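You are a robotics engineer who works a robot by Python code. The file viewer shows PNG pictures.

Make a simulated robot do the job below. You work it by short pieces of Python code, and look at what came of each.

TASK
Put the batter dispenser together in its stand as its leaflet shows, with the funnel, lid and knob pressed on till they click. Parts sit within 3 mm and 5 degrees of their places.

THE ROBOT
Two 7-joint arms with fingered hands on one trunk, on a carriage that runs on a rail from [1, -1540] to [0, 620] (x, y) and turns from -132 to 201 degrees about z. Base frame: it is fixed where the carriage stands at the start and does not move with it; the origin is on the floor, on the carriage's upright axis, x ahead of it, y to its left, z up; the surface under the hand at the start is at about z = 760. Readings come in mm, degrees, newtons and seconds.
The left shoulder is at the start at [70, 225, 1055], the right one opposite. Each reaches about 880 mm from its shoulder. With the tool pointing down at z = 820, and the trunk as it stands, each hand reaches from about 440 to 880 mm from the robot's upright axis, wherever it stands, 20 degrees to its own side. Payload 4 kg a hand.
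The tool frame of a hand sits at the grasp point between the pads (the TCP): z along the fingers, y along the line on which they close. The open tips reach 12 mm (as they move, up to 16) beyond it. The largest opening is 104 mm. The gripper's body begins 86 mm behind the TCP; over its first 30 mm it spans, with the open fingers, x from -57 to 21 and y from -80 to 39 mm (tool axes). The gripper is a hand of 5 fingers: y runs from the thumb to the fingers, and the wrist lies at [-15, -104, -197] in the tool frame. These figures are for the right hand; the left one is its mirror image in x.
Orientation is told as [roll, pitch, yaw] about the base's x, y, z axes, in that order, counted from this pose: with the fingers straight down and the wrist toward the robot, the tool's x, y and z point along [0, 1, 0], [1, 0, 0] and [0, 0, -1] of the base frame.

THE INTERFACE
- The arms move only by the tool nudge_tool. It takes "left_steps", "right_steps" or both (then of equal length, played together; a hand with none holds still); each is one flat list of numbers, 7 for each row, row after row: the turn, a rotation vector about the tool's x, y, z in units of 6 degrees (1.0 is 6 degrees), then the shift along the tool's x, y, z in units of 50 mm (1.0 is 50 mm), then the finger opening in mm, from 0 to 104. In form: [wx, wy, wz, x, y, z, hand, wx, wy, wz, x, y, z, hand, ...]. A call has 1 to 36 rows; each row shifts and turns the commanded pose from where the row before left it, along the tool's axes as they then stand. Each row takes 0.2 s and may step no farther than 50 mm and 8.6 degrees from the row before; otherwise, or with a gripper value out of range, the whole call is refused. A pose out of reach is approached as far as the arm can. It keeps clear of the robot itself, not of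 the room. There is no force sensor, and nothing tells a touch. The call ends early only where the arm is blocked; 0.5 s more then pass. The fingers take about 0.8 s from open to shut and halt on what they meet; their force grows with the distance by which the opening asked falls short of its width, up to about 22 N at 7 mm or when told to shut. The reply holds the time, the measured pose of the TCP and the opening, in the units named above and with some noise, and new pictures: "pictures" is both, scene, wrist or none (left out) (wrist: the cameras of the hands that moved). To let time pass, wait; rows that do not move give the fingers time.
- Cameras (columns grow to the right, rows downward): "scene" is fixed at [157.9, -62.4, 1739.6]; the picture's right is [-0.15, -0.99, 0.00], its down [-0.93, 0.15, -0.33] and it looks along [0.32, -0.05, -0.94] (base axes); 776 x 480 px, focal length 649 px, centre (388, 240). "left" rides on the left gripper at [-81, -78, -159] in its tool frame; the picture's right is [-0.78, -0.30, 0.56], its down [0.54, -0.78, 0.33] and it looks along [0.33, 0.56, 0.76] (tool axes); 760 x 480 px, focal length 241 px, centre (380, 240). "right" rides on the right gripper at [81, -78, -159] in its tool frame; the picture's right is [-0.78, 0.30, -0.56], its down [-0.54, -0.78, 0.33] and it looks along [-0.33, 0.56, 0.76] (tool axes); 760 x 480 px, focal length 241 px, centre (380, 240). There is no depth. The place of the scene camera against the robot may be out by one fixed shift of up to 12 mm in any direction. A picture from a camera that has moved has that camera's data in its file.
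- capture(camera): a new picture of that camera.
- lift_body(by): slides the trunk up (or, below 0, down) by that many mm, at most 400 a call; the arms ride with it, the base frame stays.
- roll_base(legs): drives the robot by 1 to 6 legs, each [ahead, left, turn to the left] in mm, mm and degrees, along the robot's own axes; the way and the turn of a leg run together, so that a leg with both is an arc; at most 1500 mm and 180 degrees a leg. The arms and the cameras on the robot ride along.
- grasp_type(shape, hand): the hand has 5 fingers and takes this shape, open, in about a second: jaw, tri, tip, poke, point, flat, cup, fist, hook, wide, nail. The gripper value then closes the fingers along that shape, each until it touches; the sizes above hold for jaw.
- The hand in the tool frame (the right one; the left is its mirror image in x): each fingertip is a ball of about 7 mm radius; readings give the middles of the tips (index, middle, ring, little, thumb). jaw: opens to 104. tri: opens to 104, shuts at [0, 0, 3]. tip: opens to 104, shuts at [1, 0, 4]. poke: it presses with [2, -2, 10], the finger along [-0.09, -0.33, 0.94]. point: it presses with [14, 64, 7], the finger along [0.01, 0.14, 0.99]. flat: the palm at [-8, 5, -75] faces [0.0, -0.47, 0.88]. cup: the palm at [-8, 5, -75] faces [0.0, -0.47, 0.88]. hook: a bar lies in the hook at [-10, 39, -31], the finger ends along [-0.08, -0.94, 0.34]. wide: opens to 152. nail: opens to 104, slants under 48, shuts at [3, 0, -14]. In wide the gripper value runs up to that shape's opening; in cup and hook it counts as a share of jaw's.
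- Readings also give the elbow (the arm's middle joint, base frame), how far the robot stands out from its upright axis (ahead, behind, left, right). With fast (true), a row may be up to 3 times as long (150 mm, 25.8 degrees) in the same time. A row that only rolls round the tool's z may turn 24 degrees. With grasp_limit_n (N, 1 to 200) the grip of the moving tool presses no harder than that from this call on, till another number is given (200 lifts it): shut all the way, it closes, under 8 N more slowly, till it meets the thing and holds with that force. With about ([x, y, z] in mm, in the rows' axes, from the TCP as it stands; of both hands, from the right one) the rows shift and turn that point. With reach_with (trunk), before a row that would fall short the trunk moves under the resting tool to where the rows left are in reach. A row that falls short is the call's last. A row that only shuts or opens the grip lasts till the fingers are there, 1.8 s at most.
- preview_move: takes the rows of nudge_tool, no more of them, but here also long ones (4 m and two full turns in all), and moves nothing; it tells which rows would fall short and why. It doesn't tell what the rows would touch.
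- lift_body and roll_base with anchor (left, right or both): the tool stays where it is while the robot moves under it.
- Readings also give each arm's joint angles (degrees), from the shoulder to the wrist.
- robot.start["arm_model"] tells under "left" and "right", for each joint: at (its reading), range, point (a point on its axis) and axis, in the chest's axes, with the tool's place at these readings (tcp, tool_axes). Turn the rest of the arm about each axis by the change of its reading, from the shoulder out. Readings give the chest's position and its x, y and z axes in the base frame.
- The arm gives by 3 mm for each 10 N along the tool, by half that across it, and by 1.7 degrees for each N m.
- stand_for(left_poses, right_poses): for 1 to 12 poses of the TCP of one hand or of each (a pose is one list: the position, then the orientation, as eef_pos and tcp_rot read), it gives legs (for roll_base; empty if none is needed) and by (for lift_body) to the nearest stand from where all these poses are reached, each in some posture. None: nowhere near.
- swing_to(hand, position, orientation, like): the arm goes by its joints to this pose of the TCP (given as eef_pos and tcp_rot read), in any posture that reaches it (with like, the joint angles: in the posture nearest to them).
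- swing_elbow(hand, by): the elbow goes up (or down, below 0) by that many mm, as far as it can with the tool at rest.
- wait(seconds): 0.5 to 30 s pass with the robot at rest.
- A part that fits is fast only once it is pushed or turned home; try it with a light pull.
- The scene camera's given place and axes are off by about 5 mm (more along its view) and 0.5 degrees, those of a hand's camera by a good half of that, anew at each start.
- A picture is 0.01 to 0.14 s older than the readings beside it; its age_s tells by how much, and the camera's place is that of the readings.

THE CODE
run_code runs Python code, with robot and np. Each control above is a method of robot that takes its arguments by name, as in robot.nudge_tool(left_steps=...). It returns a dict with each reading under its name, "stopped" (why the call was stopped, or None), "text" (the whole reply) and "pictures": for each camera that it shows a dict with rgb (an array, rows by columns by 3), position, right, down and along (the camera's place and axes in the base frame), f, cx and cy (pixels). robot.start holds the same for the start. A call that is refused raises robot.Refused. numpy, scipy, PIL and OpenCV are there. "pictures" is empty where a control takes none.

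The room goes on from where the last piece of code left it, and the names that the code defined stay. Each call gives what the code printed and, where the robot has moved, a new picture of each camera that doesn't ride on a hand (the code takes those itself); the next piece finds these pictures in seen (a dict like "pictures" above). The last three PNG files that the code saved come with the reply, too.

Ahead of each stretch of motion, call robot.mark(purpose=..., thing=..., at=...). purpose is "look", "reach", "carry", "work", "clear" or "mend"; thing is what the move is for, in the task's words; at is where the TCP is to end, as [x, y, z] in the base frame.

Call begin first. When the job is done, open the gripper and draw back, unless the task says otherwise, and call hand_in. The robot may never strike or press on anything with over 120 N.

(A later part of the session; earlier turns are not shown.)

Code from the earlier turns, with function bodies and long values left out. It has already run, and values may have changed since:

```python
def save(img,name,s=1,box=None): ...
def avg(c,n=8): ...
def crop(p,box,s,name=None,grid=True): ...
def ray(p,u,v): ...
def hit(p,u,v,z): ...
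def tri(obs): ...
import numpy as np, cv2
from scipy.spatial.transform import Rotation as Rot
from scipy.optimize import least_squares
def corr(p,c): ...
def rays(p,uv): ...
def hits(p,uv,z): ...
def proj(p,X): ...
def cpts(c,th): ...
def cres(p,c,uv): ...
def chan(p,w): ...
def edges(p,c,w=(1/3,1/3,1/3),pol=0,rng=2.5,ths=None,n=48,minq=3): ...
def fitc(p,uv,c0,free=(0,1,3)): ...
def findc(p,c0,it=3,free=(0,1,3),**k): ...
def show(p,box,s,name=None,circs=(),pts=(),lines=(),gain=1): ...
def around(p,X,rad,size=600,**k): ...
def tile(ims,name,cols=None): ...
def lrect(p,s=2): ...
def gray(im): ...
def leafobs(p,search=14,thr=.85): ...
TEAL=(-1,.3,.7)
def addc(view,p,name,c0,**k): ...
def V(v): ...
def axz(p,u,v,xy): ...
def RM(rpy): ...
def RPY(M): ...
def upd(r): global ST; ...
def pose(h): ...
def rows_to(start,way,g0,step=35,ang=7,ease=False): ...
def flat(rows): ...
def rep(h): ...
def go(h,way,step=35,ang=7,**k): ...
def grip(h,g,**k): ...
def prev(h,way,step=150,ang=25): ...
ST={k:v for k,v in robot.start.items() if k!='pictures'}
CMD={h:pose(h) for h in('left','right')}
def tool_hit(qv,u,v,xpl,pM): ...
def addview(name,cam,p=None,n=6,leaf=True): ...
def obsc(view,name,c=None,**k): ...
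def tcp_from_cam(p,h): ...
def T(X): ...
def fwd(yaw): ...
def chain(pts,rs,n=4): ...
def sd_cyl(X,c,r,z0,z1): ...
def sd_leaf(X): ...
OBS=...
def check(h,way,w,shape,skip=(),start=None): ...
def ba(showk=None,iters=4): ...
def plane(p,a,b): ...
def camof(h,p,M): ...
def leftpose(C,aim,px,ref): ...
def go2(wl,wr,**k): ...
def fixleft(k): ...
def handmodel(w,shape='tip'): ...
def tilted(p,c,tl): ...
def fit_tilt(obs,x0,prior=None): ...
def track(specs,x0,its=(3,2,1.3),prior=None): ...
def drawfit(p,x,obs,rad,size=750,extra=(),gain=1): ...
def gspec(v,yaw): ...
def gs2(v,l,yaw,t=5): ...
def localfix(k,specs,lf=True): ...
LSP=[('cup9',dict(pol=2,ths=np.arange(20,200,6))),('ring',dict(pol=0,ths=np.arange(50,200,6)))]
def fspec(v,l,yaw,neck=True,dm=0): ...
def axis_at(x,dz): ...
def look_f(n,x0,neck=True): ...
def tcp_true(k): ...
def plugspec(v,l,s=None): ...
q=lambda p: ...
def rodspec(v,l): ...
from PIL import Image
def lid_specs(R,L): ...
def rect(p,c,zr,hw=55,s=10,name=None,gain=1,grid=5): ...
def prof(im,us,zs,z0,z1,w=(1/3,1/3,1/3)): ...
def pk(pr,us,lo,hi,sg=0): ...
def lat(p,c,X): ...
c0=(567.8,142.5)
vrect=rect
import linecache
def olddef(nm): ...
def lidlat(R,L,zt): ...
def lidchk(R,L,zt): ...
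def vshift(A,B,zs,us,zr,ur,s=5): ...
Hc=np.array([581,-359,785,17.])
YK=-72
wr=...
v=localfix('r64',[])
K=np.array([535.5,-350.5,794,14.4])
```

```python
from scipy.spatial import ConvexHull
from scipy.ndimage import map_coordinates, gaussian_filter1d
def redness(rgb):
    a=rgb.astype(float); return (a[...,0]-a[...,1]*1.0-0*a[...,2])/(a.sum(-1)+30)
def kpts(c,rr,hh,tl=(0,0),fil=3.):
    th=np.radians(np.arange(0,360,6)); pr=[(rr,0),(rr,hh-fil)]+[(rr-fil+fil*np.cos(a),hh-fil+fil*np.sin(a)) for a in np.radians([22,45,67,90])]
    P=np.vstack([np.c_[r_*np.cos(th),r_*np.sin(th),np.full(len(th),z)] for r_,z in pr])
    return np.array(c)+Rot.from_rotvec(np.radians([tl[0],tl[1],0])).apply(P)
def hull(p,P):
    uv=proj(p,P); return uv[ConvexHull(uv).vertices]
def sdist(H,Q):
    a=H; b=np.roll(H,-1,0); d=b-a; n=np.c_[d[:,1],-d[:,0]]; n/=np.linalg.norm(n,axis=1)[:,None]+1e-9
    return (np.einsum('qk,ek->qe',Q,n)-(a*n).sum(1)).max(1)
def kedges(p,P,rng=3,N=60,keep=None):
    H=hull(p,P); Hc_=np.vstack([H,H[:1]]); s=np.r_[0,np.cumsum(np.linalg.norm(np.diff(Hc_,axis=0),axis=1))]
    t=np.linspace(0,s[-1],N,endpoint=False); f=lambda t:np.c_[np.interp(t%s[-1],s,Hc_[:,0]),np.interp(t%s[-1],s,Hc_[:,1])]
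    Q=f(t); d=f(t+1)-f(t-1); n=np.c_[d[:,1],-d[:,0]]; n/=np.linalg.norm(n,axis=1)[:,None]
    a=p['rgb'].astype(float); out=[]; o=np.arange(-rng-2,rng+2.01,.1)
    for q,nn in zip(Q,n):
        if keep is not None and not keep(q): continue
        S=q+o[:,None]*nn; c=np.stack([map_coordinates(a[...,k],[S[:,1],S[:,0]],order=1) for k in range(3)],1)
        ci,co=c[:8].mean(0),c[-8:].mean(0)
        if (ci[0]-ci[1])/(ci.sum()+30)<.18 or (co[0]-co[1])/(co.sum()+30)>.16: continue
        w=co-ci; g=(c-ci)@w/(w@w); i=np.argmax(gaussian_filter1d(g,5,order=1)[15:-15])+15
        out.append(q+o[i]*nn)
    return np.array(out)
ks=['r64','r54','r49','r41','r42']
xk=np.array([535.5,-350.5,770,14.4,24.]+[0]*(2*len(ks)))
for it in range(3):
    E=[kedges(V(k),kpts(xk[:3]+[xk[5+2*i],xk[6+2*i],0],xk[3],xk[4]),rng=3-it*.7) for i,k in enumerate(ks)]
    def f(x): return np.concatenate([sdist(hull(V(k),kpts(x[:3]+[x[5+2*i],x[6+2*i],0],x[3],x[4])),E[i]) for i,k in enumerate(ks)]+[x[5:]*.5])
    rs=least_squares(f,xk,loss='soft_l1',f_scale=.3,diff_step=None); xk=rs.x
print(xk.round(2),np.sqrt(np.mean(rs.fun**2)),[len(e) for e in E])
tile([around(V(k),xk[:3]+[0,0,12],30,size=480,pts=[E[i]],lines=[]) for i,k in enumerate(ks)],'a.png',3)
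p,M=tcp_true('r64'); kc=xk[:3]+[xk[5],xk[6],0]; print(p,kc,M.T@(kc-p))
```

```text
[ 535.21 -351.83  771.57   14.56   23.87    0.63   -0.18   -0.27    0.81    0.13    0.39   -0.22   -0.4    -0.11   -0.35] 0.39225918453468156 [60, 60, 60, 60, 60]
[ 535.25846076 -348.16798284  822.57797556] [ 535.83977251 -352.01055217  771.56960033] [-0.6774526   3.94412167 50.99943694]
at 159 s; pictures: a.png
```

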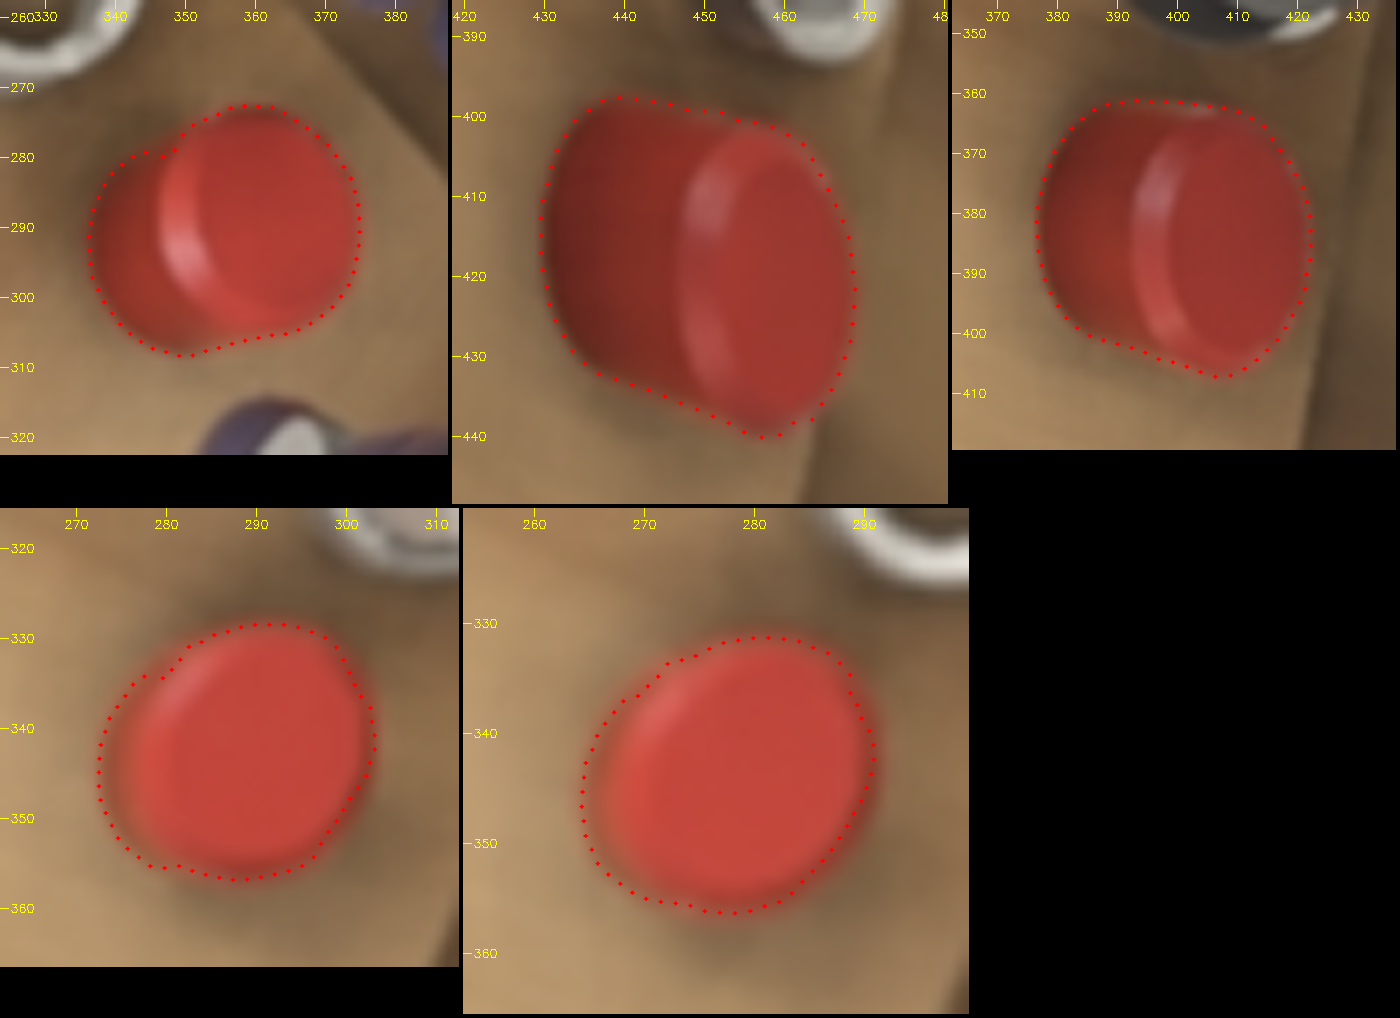

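```python
d=M.T@(kc-p); dd=M@np.array([d[0]+.3,d[1]-.8,0]); Pn=CMD['right'][0]+[dd[0],dd[1],0]; print(Pn)
KR,KH=xk[3],xk[4]
r=go('right',[((Pn[0],Pn[1],806),(0,0,YK),45,9),((Pn[0],Pn[1],787),(0,0,YK),41,6.5)])
v=addview('r65','right'); p,M=tcp_true('r65')
def kfit1(v,c):
    c=np.array(c,float)
    for rng in(3,2,1.5):
        E=kedges(v,kpts(c,KR,KH),rng=rng)
        rs=least_squares(lambda x:sdist(hull(v,kpts([x[0],x[1],c[2]],KR,KH)),E),c[:2],loss='soft_l1',f_scale=.3); c[:2]=rs.x
    return c,E
c,E=kfit1(v,kc); d=M.T@(c-p); print(c,d,len(E))
im0=around(v,c+[0,0,12],50,size=700,pts=[E])
if abs(d[0]+.3)<2.5 and abs(d[1]-.8)<2.5:
    r=grip('right',12,grasp_limit_n=200)
v=addview('r66','right')
tile([im0,around(v,c+[0,0,12],50,size=700)],'a.png')
```

```text
[ 536.09687305 -353.60992998  822.        ]
right t 160.5 pos [ 536.7 -351.7  787.1] rot [0.1, 0.0, -72.1] w 40.5 | meas-cmd [0.6 1.9 0.1] [ 0.  -0.1 -0.1] stopped None
r65 leaf 4
[ 537.55569567 -350.31645238  771.56960033] [ 0.98150803  0.94190016 15.28660583] 60
right t 161.9 pos [ 536.6 -351.7  787.2] rot [0.1, 0.0, -72.1] w 20.6 | meas-cmd [0.5 1.9 0.2] [ 0.  -0.1 -0.1] stopped None
[[7.9, 16.4, 4.5], [-9.7, 18.4, 3.3], [-24.7, -6.5, -60.4], [-36.1, -8.1, -66.9], [-0.4, -18.9, 2.4]]
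r66 leaf 4
at 162 s; pictures: scene, a.png
```

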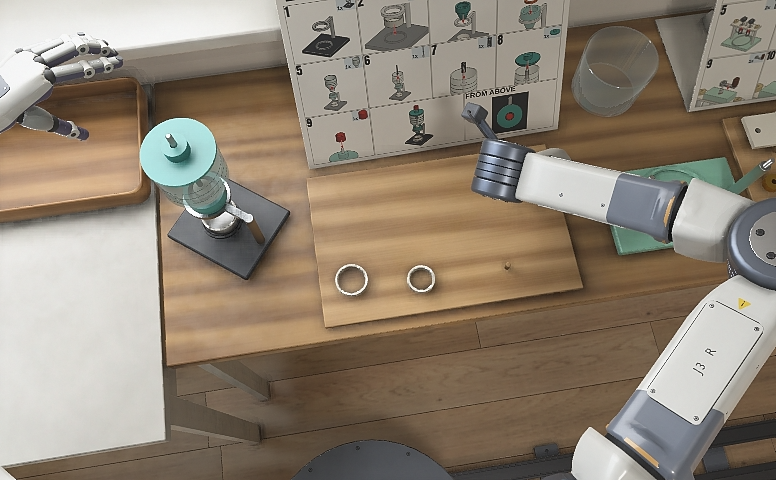

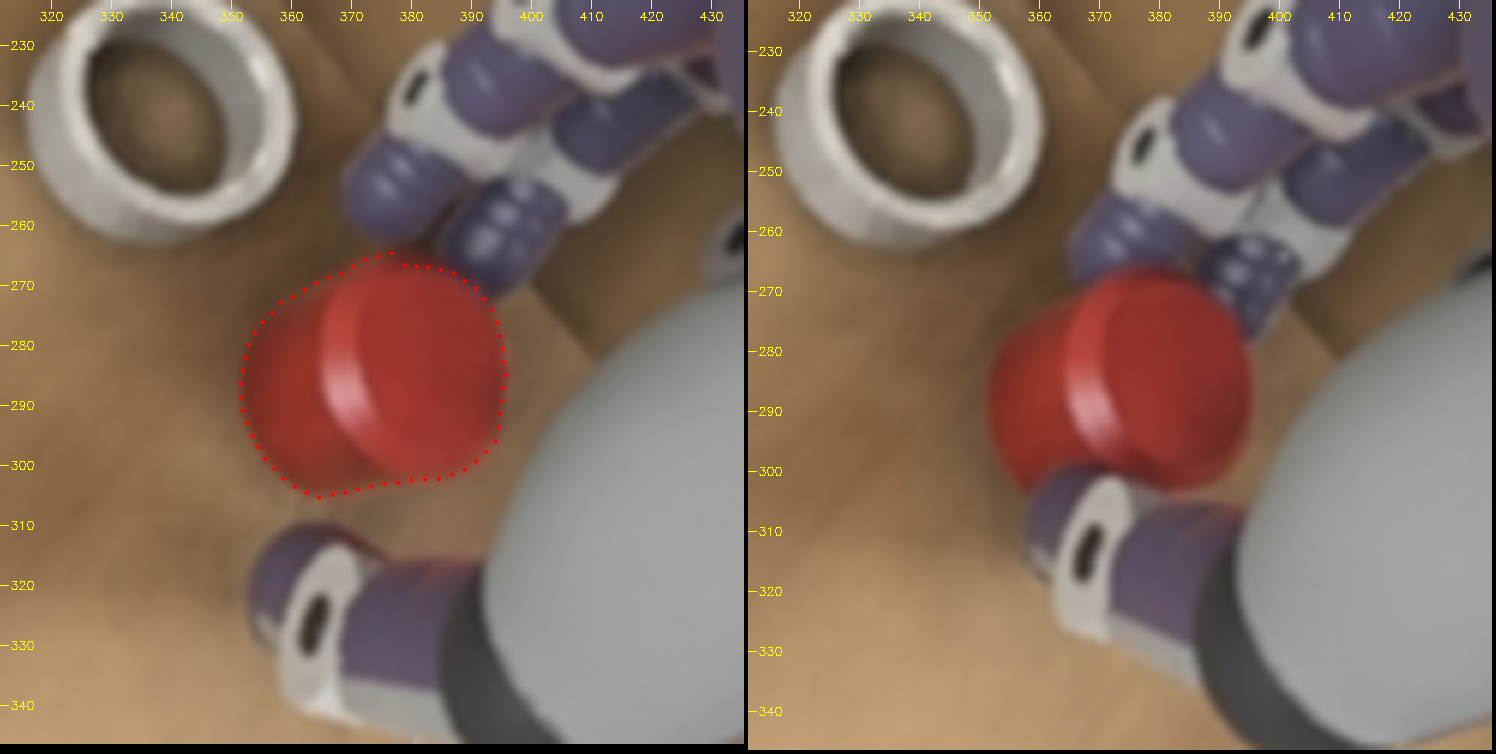

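```python
OBS.pop('knob')
robot.mark(purpose='carry',thing='knob',at=[567,141,1045])
Pn=CMD['right'][0].copy()
wr=[(Pn+[0,0,8],(0,0,YK),None,4),(Pn+[0,3,42],(0,0,YK),None,17),((546,-200,965),(0,0,-38),None,34),((562,30,1088),(0,0,14),None,34),((566.5,125,1090),(0,0,36),None,26),((566.8,140.6,1075),(0,0,38),None,8)]
r=go('right',wr,ang=8);print(ST['right_fingertips'],ST['right_joint angles'])
avg('right',3)
R=addview('r67','right');L=addview('l67','left')
R=localfix('r67',[('cup9',dict(pol=2,ths=np.arange(130,215,6)))]); L=localfix('l67',LSP)
vrect(L,c0,(1005,1100),hw=40,s=10,name='a.png');
show(R,(290,220,420,360),7,'b.png');
```

```text
right t 167.6 pos [ 566.8  142.7 1075.8] rot [0.1, -0.4, 38.1] w 19.4 | meas-cmd [0.  2.1 0.8] [ 0.3 -0.3  0.1] stopped None
[[9.4, 16.7, 4.3], [-8.7, 16.6, 4.0], [-25.2, -3.8, -65.2], [-37.4, -5.2, -70.8], [-0.4, -18.9, 2.4]] [116.9, 3.3, -89.5, 71.9, -85.3, 68.6, -145.0]
r67 leaf 20
l67 leaf 16
r67 [-0.63 -0.89 -1.04  0.06 -0.07  0.03] 0.16 [15]
l67 [ 0.19  0.05 -0.04  0.14 -0.06  0.04] 0.19 [30, 20]
at 168 s; pictures: scene, a.png, b.png
```

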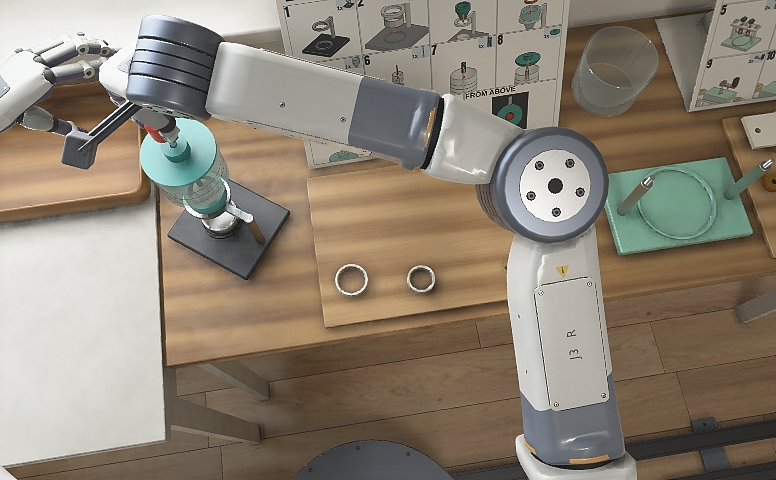

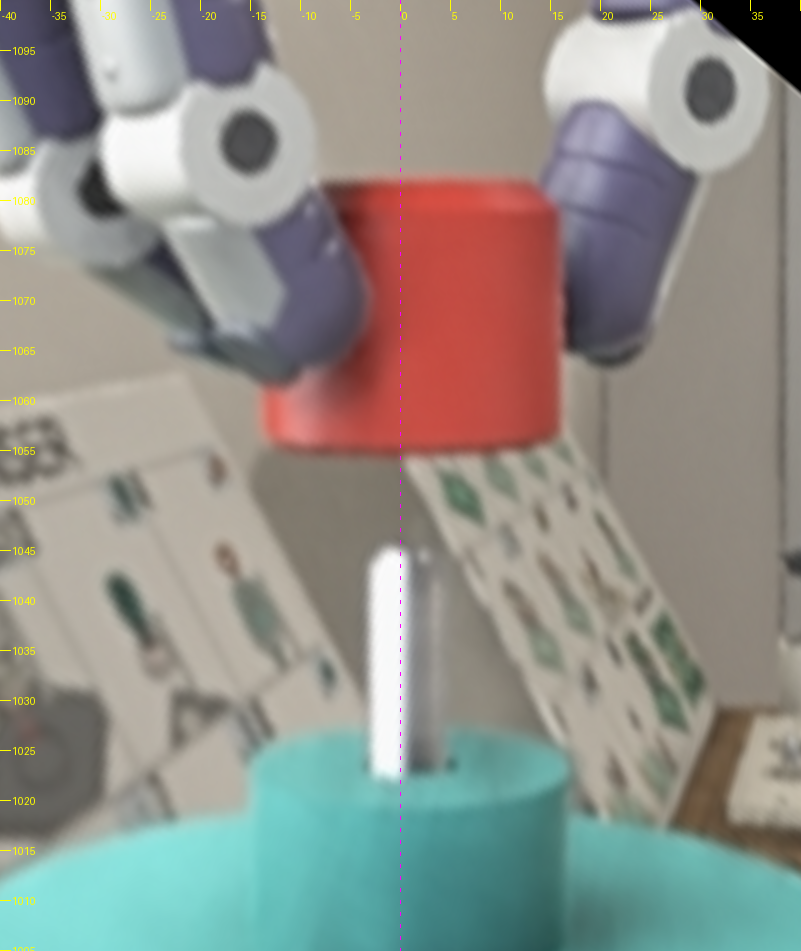

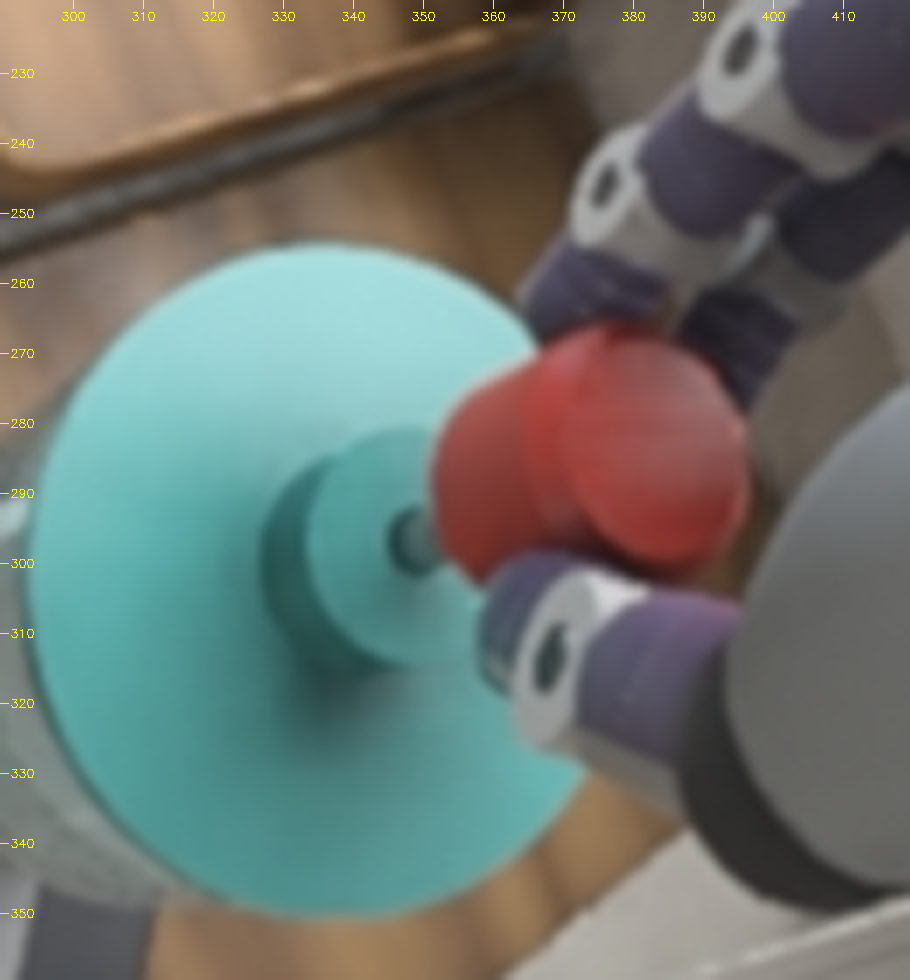

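```python
def kpts(c,rr,hh,tl=(0,0),fil=2.6):
    th=np.radians(np.arange(0,360,6)); pr=[(rr-.5,0),(rr,.7),(rr,hh-fil),(rr-fil,hh)]
    P=np.vstack([np.c_[r_*np.cos(th),r_*np.sin(th),np.full(len(th),z)] for r_,z in pr])
    return np.array(c)+Rot.from_rotvec(np.radians([tl[0],tl[1],0])).apply(P)
def kfit2(R,L,x0,free=range(7),name='a.png'):
    x=np.array(x0,float); free=list(free)
    for rng in(2.5,1.5,1.2):
        P=kpts(x[:3],x[5],x[6],x[3:5]); E=[kedges(p,P,rng=rng,N=90) for p in(R,L)]
        def f(y):
            z=x.copy(); z[free]=y; P=kpts(z[:3],z[5],z[6],z[3:5]); return np.concatenate([sdist(hull(p,P),e) for p,e in zip((R,L),E)]+[z[3:5]*.1])
        rs=least_squares(f,x[free],loss='cauchy',f_scale=.25); x[free]=rs.x
    print('knob',x.round(2),np.median(np.abs(rs.fun)).round(2),[len(e) for e in E],'latR',round(lat(R,c0,x)[0],2),'latL',round(lat(L,c0,x)[0],2))
    P=kpts(x[:3],x[5],x[6],x[3:5])
    tile([around(p,x[:3]+[0,0,8],35,size=700,pts=[hull(p,P)]) for p in(R,L)],name,2)
    return x
xk=kfit2(R,L,[566.8,142,1056,0,0,14.8,26])
hb=findc(R,[567.2,142.3,1024.3,16],pol=0,ths=np.arange(80,270,6),free=(0,1,3),w=TEAL)[0]; print('hub',hb,lat(R,c0,hb)[0])
ho=findc(R,[hb[0],hb[1],1024.3,4.4],pol=0,ths=np.arange(80,270,10),free=(0,1))[0]; print('hole',ho,lat(R,c0,ho)[0])
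di=findc(R,[567.2,142.3,1006.5,47.4],pol=0,ths=np.r_[np.arange(60,130,5),np.arange(225,290,5)],free=(0,1,3),w=TEAL)[0]; print('disc',di,lat(R,c0,di)[0])
vrect(R,c0,(990,1110),hw=30,s=8,name='b.png',gain=1.2);
R63=localfix('r63',[('cup9',dict(pol=2,ths=np.arange(130,215,6)))]); vrect(R63,c0,(990,1110),hw=30,s=8,name='c.png',gain=1.2);
```

```text
knob [ 567.62  141.81 1056.97   -3.81   -0.8    15.56   24.61] 0.23 [53, 63] latR 0.71 latL 0.34
hub [ 567.37871105  142.28082139 1024.3          16.00973293] 0.27657606113960137
hole [ 567.39261578  142.27625381 1024.3           4.4       ] 0.2791305234776692
disc [ 568.3162103   142.46014705 1006.5          47.57590049] -0.03357893380198091
r63 [-0.22 -0.24 -1.1  -0.01 -0.03 -0.02] 0.12 [15]
at 168 s; pictures: a.png, b.png, c.png
```

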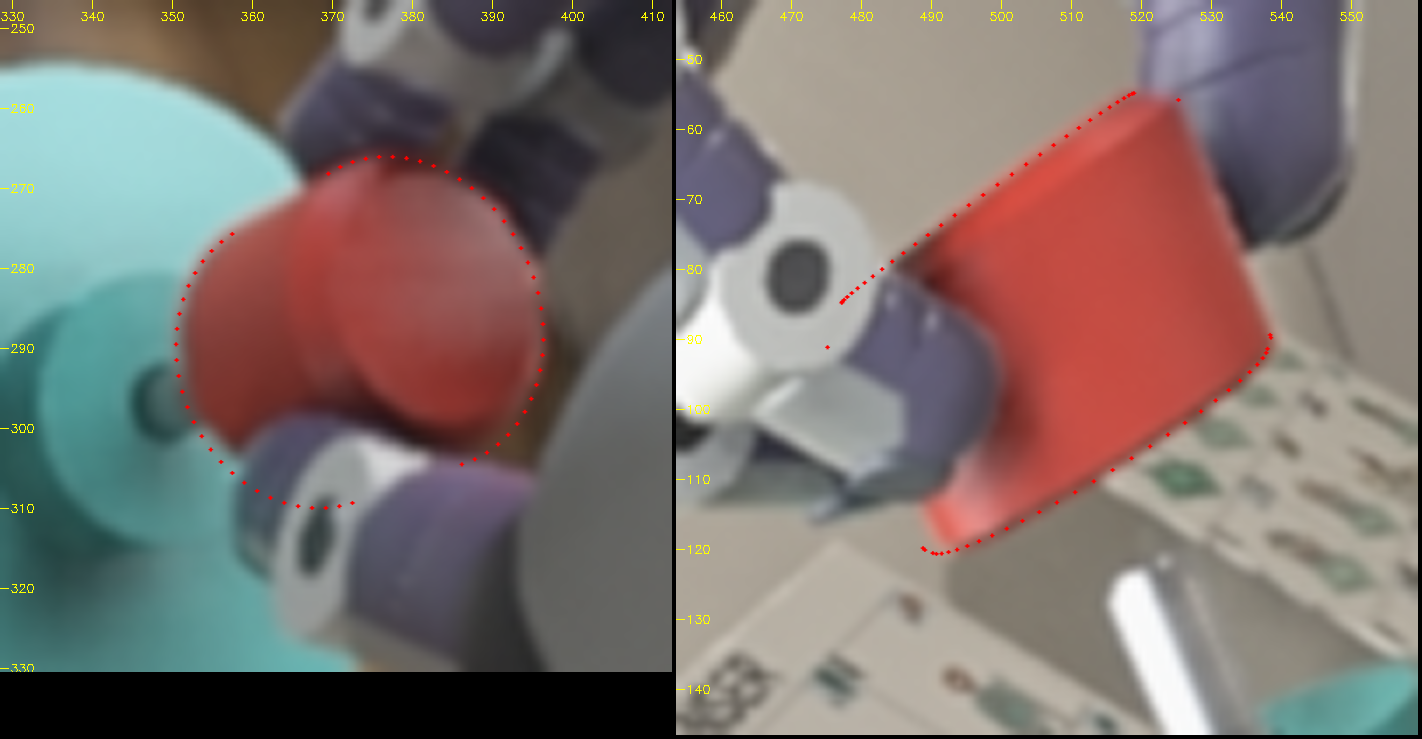

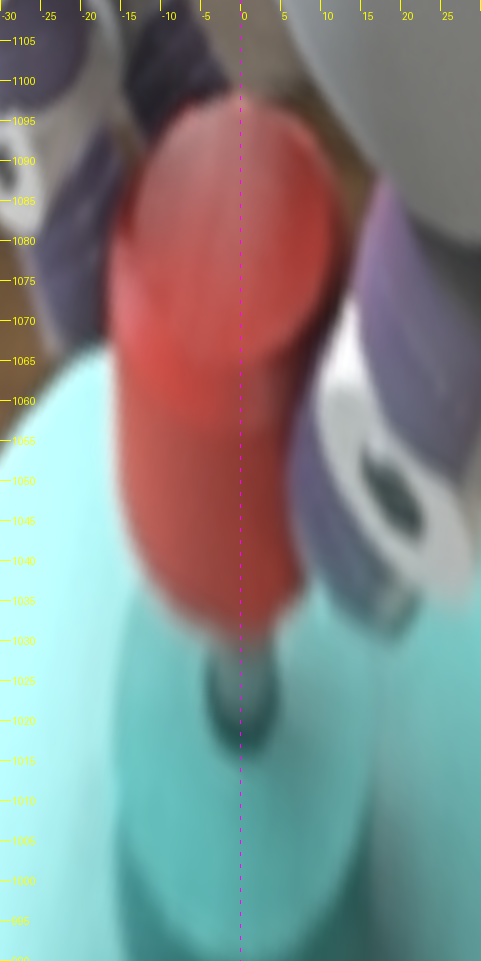

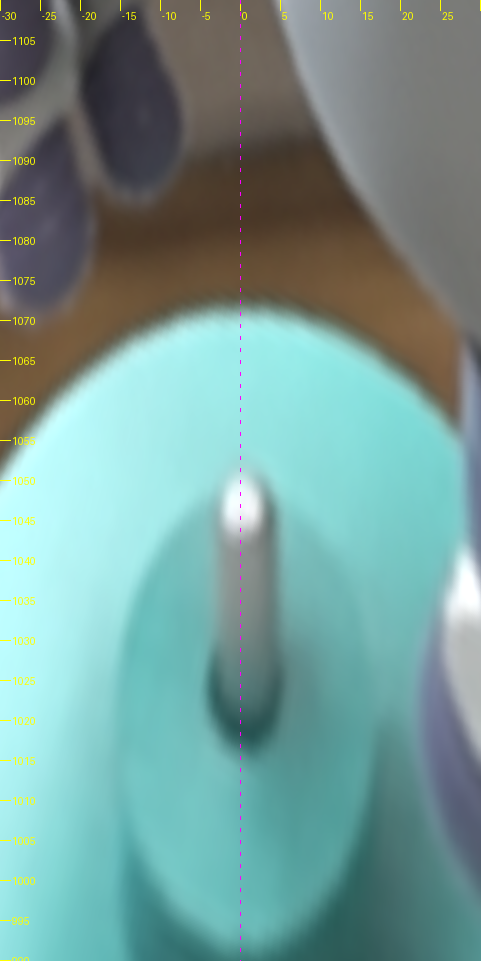

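```python
LUM=(.3,.59,.11)
im,us,zs,e=vrect(R,c0,(990,1110),hw=30,s=10)
for z in (1064,1061,1058,1055,1052,1049):
    pr=prof(im,us,zs,z-1,z+1,LUM); print('R left edge',z,pk(pr,us,-19,-12,-1))
pr=prof(im,us,zs,1019,1028,LUM); print('hole',pk(pr,us,-7,-2,-1),pk(pr,us,2,7,1))
bt=findc(R,[567,142.5,1056.5,14.9],pol=0,ths=np.arange(85,200,5),free=(0,1),w=LUM); print('bottom',bt[0],bt[2],lat(R,c0,bt[0])[0])
tp=findc(R,[567,143.5,1082,12.2],pol=0,ths=np.r_[np.arange(130,270,8),np.arange(310,360,8),np.arange(0,50,8)],free=(0,1,3),w=LUM,rng=2); print('top',tp[0],tp[2],lat(R,c0,tp[0])[0])
show(R,(335,255,405,315),14,'a.png',circs=[bt[0],tp[0]],pts=[bt[1],tp[1]],gain=1.3)
im,us,zs,e=vrect(L,c0,(1005,1100),hw=40,s=10)
for z in (1058,1060,1062,1070,1075,1078):
    pr=prof(im,us,zs,z-1,z+1,LUM); pr2=prof(im,us,zs,z-1,z+1,(1,-1,0)); print('L',z,pk(pr,us,-17,-11),pk(pr,us,13,19),'|',pk(pr2,us,-17,-11,1),pk(pr2,us,13,19,-1))
for z in (1028,1034,1040):
    pr=prof(im,us,zs,z-2,z+2,LUM); print('rod',z,pk(pr,us,-6,-1,1),pr[(us>2)&(us<7)][::3].round())
pr=prof(im,us,zs,1020,1023,LUM);pr2=prof(im,us,zs,1020,1023,TEAL); print('hub',pk(pr2,us,-18,-12),pk(pr2,us,14,20))
g=im@np.array(LUM)
for u in (-10,-5,0,5,10,13):
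    col=im[:,(us>u-1)&(us<u+1)].mean(1)@np.array((1,-1,0)); gg=gaussian_filter1d(col,3,order=1); m=(zs>1050)&(zs<1060); m2=(zs>1078)&(zs<1086); print(u,zs[m][np.argmin(gg[m])].round(1),zs[m2][np.argmax(gg[m2])].round(1))
```

```text
R left edge 1064 -15.7
R left edge 1061 -15.5
R left edge 1058 -15.5
R left edge 1055 -15.4
R left edge 1052 -15.3
R left edge 1049 -15.1
hole -4.4 4.8
bottom [ 568.54869074  142.94453603 1056.5          14.9       ] 0.12502870036285335 -0.5459860679553984
top [ 568.69222911  143.47281208 1082.           12.40845861] 0.2715404821179361 -1.089255748308898
L 1058 -13.4 15.9 | -13.8 16.0
L 1060 -13.5 15.9 | -13.9 16.0
L 1062 -15.0 15.9 | -13.9 16.0
L 1070 -11.8 16.4 | -11.8 16.3
L 1075 -13.7 15.5 | -13.9 16.1
L 1078 -11.9 15.8 | -13.3 15.9
rod 1028 -2.9 [128. 129. 131. 136. 141. 144. 145. 143. 143. 143. 142. 141. 140. 139. 139. 139. 139.]
rod 1034 -3.1 [133. 134. 136. 142. 149. 153. 152. 147. 144. 142. 140. 139. 139. 139. 138. 138. 137.]
rod 1040 -3.1 [130. 131. 135. 143. 153. 159. 158. 151. 145. 141. 137. 135. 133. 133. 132. 131. 132.]
hub -15.0 16.7
-10 1055.1 1080.1
-5 1054.9 1081.6
0 1054.8 1082.0
5 1055.0 1082.1
10 1055.3 1082.1
13 1055.6 1081.6
at 168 s; pictures: a.png
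```

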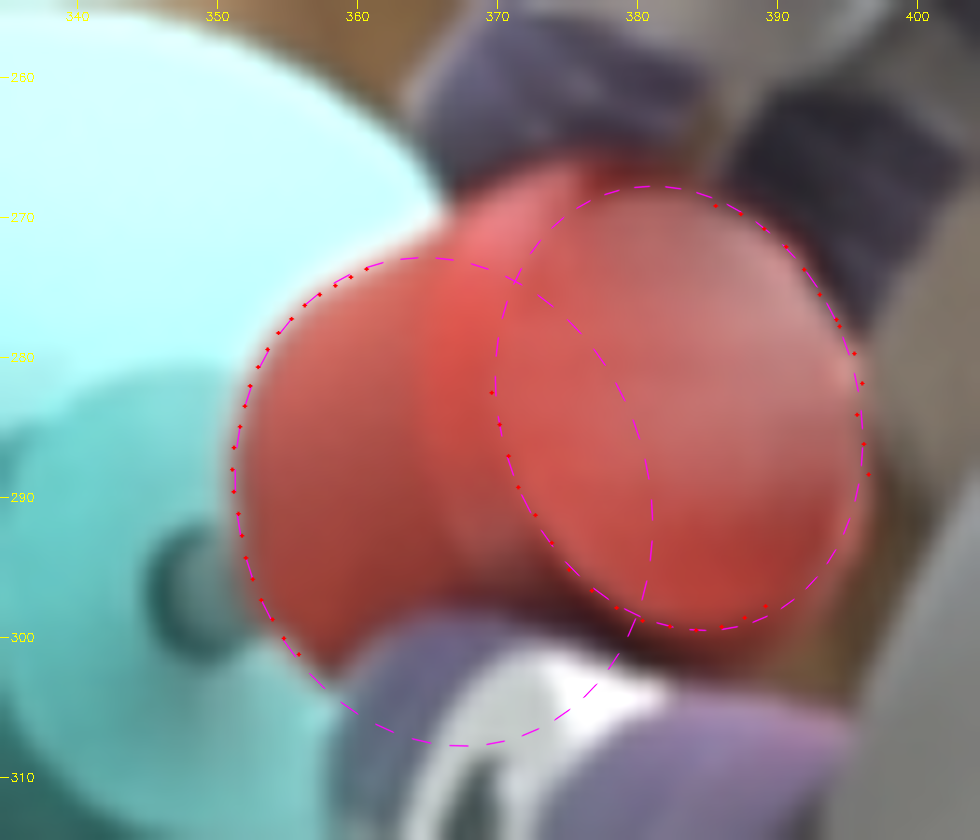

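```python
Mk=Rot.from_rotvec(np.radians([1.1,-.3,0])).as_matrix()@RM((0,0,38))
r=go('right',[((567.1,139.3,1066),Mk,None,4.5)])
def knoblat(n,zb):
    R=addview('r%d'%n,'right');L=addview('l%d'%n,'left')
    R=localfix('r%d'%n,[('cup9',dict(pol=2,ths=np.arange(130,215,6)))]); L=localfix('l%d'%n,LSP)
    bt=findc(R,[568.5,142.3,zb+.5,14.9],pol=0,ths=np.arange(85,200,5),free=(0,1),w=LUM); print('bottom',bt[0].round(1),lat(R,c0,bt[0])[0])
    tp=findc(R,[568.5,142.3,zb+26,12.3],pol=0,ths=np.r_[np.arange(130,270,8),np.arange(310,360,8),np.arange(0,50,8)],free=(0,1,3),w=LUM,rng=2); print('top',tp[0].round(1),lat(R,c0,tp[0])[0])
    hb=findc(R,[567.2,142.3,1024.3,16],pol=0,ths=np.arange(110,250,6),free=(0,1),w=LUM)[0]; print('hub',hb.round(1),lat(R,c0,hb)[0])
    di=findc(R,[567.8,142.3,1006.5,47.4],pol=0,ths=np.r_[np.arange(60,130,5),np.arange(225,290,5)],free=(0,1,3),w=LUM)[0]; print('disc',di.round(1),lat(R,c0,di)[0])
    vrect(R,c0,(985,1100),hw=30,s=8,name='b.png',gain=1.2)
    im,us,zs,e=vrect(L,c0,(1000,1090),hw=40,s=10,name='a.png')
    pr=prof(im,us,zs,zb+1,zb+4,(1,-1,0)); a_,b_=pk(pr,us,-17,-11,1),pk(pr,us,13,19,-1); print('L knob',a_,b_,(a_+b_)/2)
    pr=prof(im,us,zs,1028,1036,LUM); print('L rod left',pk(pr,us,-6,-1,1))
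    return R,L
R,L=knoblat(68,1047)
```

```text
right t 168.6 pos [ 566.1  141.7 1067.9] rot [0.5, -0.8, 38.2] w 19.4 | meas-cmd [-1.   2.4  1.9] [-0.2 -0.   0.2] stopped None
r68 leaf 18
l68 leaf 15
r68 [-0.51 -0.05 -0.43  0.04 -0.13 -0.03] 0.1 [15]
l68 [ 0.17 -0.12  0.02  0.13 -0.05  0.05] 0.19 [30, 23]
bottom [ 567.9  141.1 1047.5   14.9] 1.4236048890860589
top [ 568.3  141.2 1073.    12.5] 1.1999547629155796
hub [ 567.4  142.1 1024.3   16. ] 0.44419354959024926
disc [ 568.2  141.9 1006.5   47.6] 0.5355267480086501
L knob -13.1 16.7 1.7999999999999998
L rod left -3.0
at 169 s; pictures: scene, b.png, a.png
```

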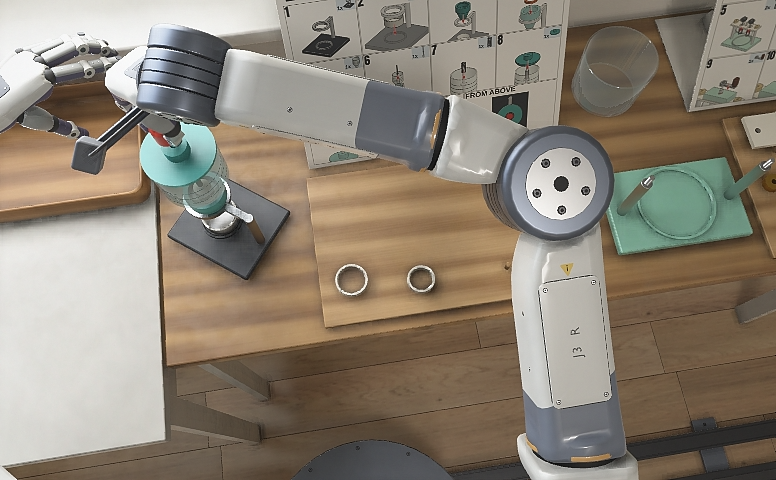

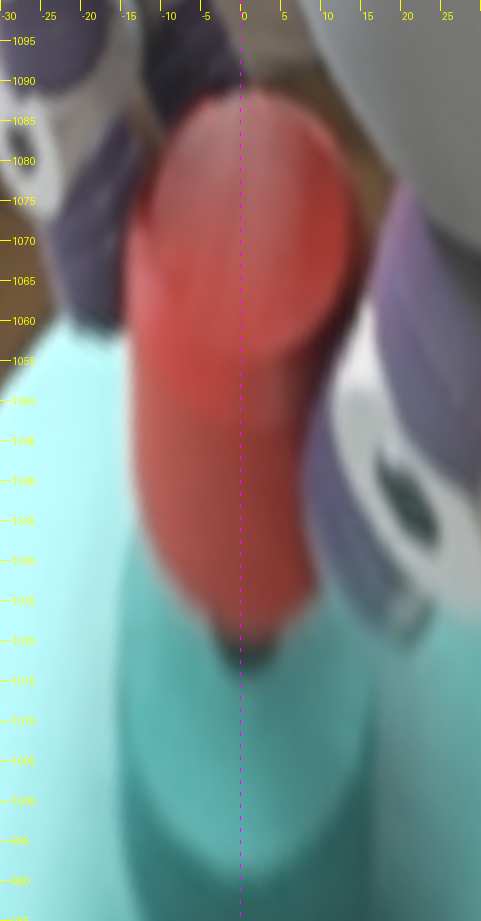

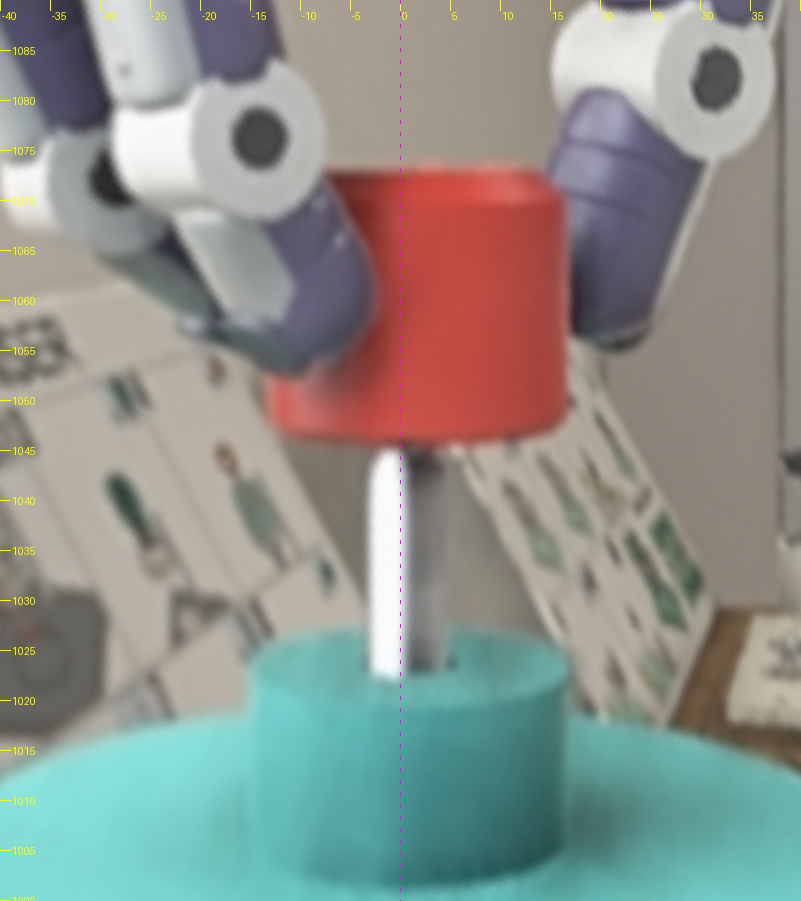

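```python
r=go('right',[((567.9,140.1,1064.8),Mk,None,4.5)])
R,L=knoblat(69,1046)
```

```text
right t 169.1 pos [ 568.2  142.2 1065.2] rot [0.5, -0.8, 38.2] w 19.4 | meas-cmd [0.3 2.1 0.4] [-0.2 -0.   0.2] stopped None
r69 leaf 18
l69 leaf 15
r69 [ 0.23 -0.77  0.    0.15  0.03 -0.02] 0.13 [15]
l69 [ 0.15 -0.13  0.14  0.13 -0.05  0.03] 0.19 [30, 24]
bottom [ 569.   141.8 1046.5   14.9] 0.514874586205457
top [ 569.3  142.1 1072.    12.4] 0.1916355426329371
hub [ 567.5  142.  1024.3   16. ] 0.573700826814232
disc [ 568.4  141.9 1006.5   47.5] 0.5264103109469512
L knob -14.5 15.1 0.2999999999999998
L rod left -3.1
at 169 s; pictures: scene, b.png, a.png
```

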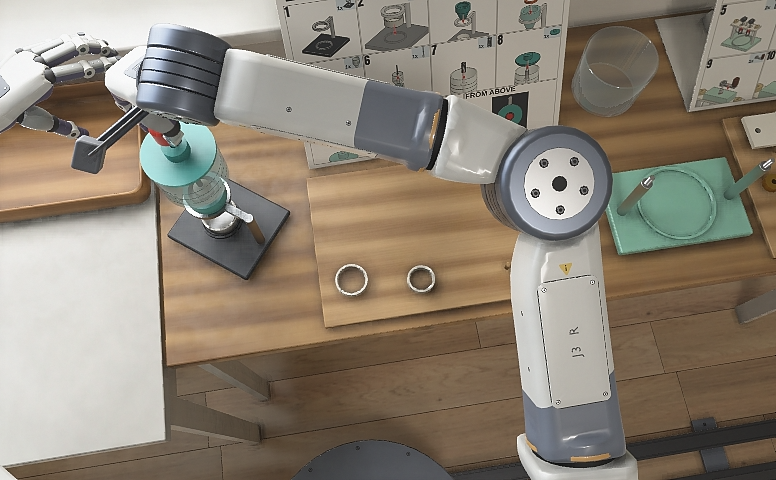

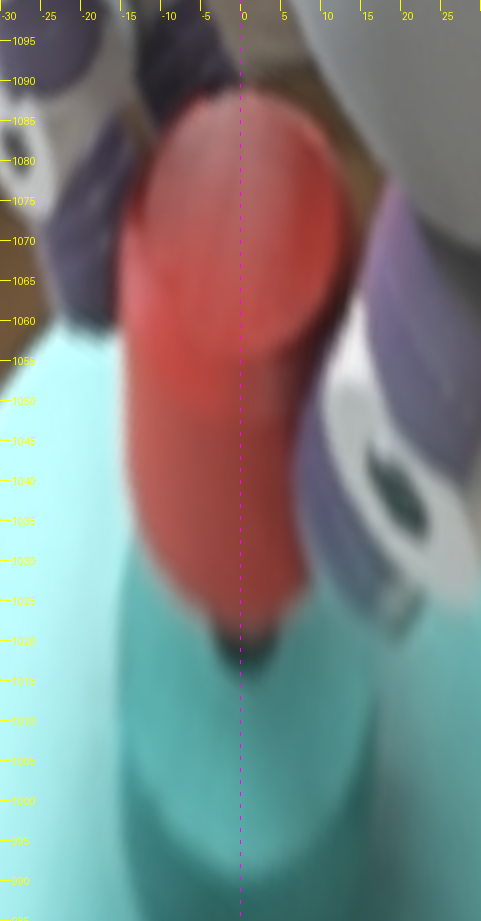

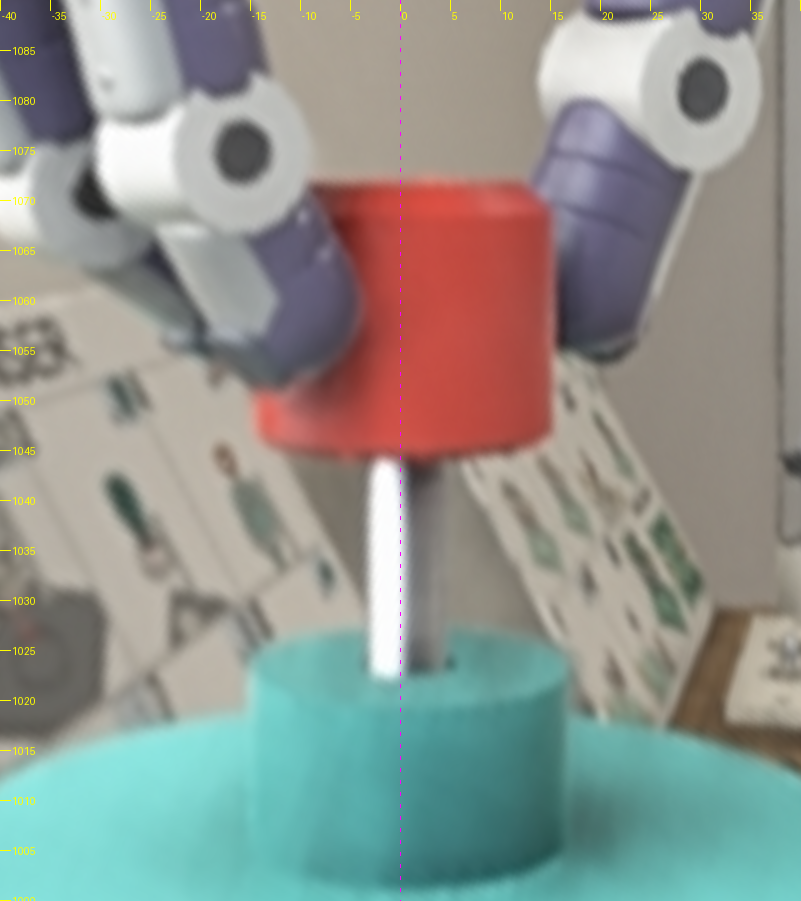

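```python
r=go('right',[((567.4,140.0,1062.8),Mk,None,2.2),((567.3,140.0,1054),Mk,None,2.2)])
R,L=knoblat(70,1035); print(ST['right_fingertips'])
```

```text
right t 170.7 pos [ 565.4  141.1 1055.5] rot [0.5, -0.9, 38.2] w 19.9 | meas-cmd [-1.9  1.1  1.5] [-0.2 -0.1  0.2] stopped None
r70 leaf 18
l70 leaf 13
r70 [ 0.03 -0.18 -0.82  0.03 -0.03 -0.11] 0.17 [15]
l70 [ 0.15 -0.25 -0.04  0.12 -0.06  0.05] 0.19 [30, 23]
bottom [ 568.9  140.9 1035.5   14.9] 1.4546982376572821
top [ 568.8  141.2 1061.    12.5] 1.1656811551046817
hub [ 567.3  141.7 1024.3   16. ] 0.8261305830833936
disc [ 568.5  142.  1006.5   47.5] 0.46031544707168237
L knob -13.9 15.7 0.8999999999999995
L rod left -2.9
[[8.0, 17.7, 3.6], [-8.7, 16.6, 4.0], [-25.2, -3.8, -65.2], [-37.4, -5.2, -70.8], [-0.4, -18.9, 2.4]]
at 171 s; pictures: scene, b.png, a.png
```

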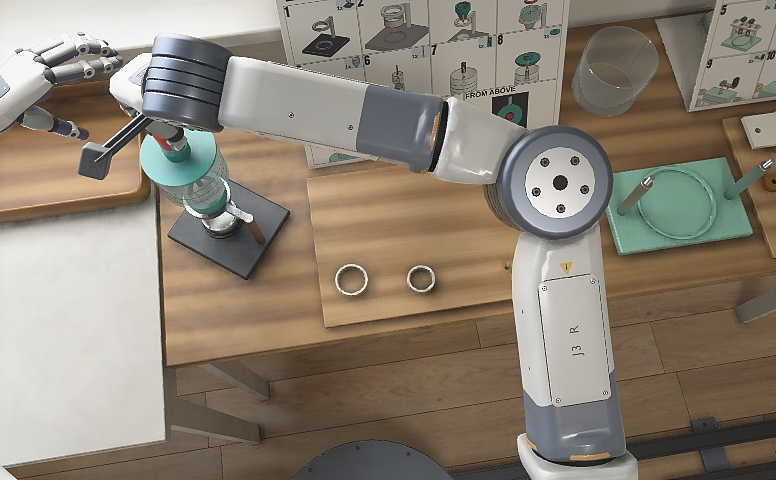

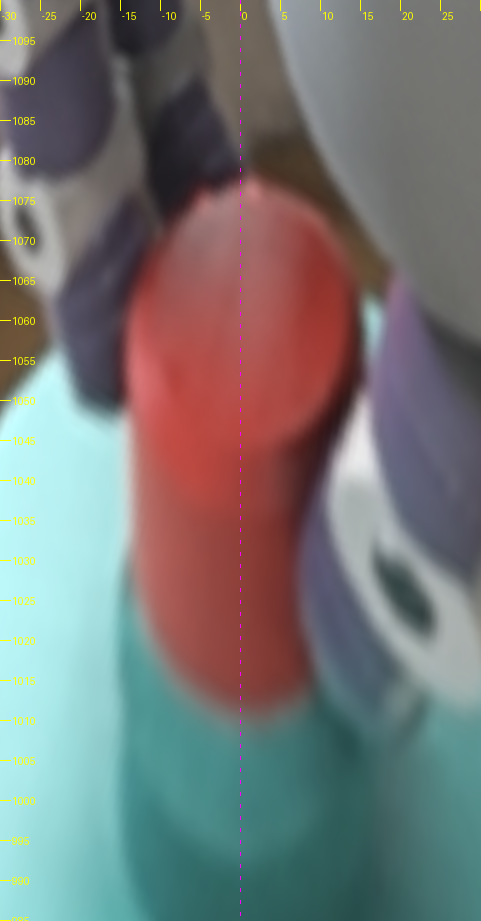

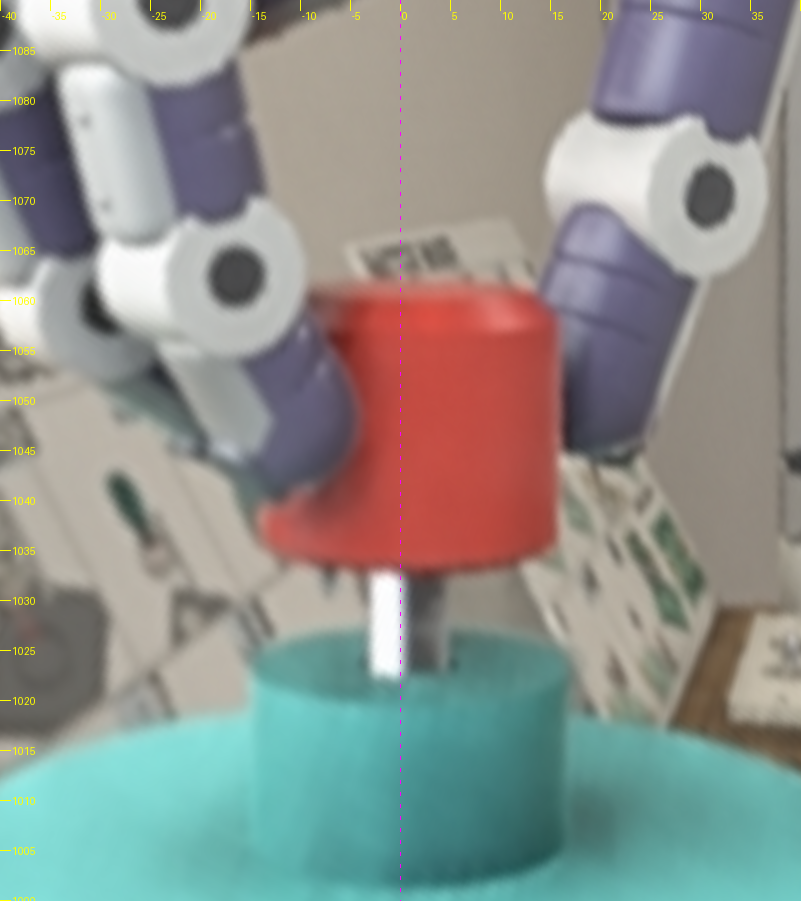

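```python
robot.mark(purpose='work',thing='knob',at=[567.3,140.4,1047])
r=go('right',[((567.3,140.5,1043),Mk,None,2)])
def knobz(n):
    R=addview('r%d'%n,'right');L=addview('l%d'%n,'left'); L=localfix('l%d'%n,LSP)
    im,us,zs,e=vrect(L,c0,(995,1085),hw=40,s=10,name='a.png')
    col=im[:,(us>1)&(us<7)].mean(1)@np.array((1,-1,0)); gg=gaussian_filter1d(col,3,order=1); m=(zs>1015)&(zs<1075)
    print('knob near-bottom/top',zs[m][np.argmin(gg[m])].round(1),zs[m][np.argmax(gg[m])].round(1),ST['right_fingertips'])
    vrect(L,c0,(835,1075),hw=60,s=4.5,name='b.png',grid=10)
    return R,L
R,L=knobz(71)
```

```text
right t 172.2 pos [ 566.4  142.  1049.7] rot [0.6, -1.2, 37.9] w 19.9 | meas-cmd [-0.9  1.5  6.7] [ 0.1 -0.3 -0.1] stopped None
r71 leaf 17
l71 leaf 14
l71 [ 0.4   1.12 -0.5   0.14 -0.05  0.1 ] 0.22 [30, 22]
knob near-bottom/top 1028.6 1057.9 [[8.0, 17.7, 3.6], [-9.1, 16.2, 3.0], [-25.2, -3.8, -65.2], [-37.4, -5.2, -70.8], [-0.5, -18.9, 3.4]]
at 172 s; pictures: scene, a.png, b.png
```

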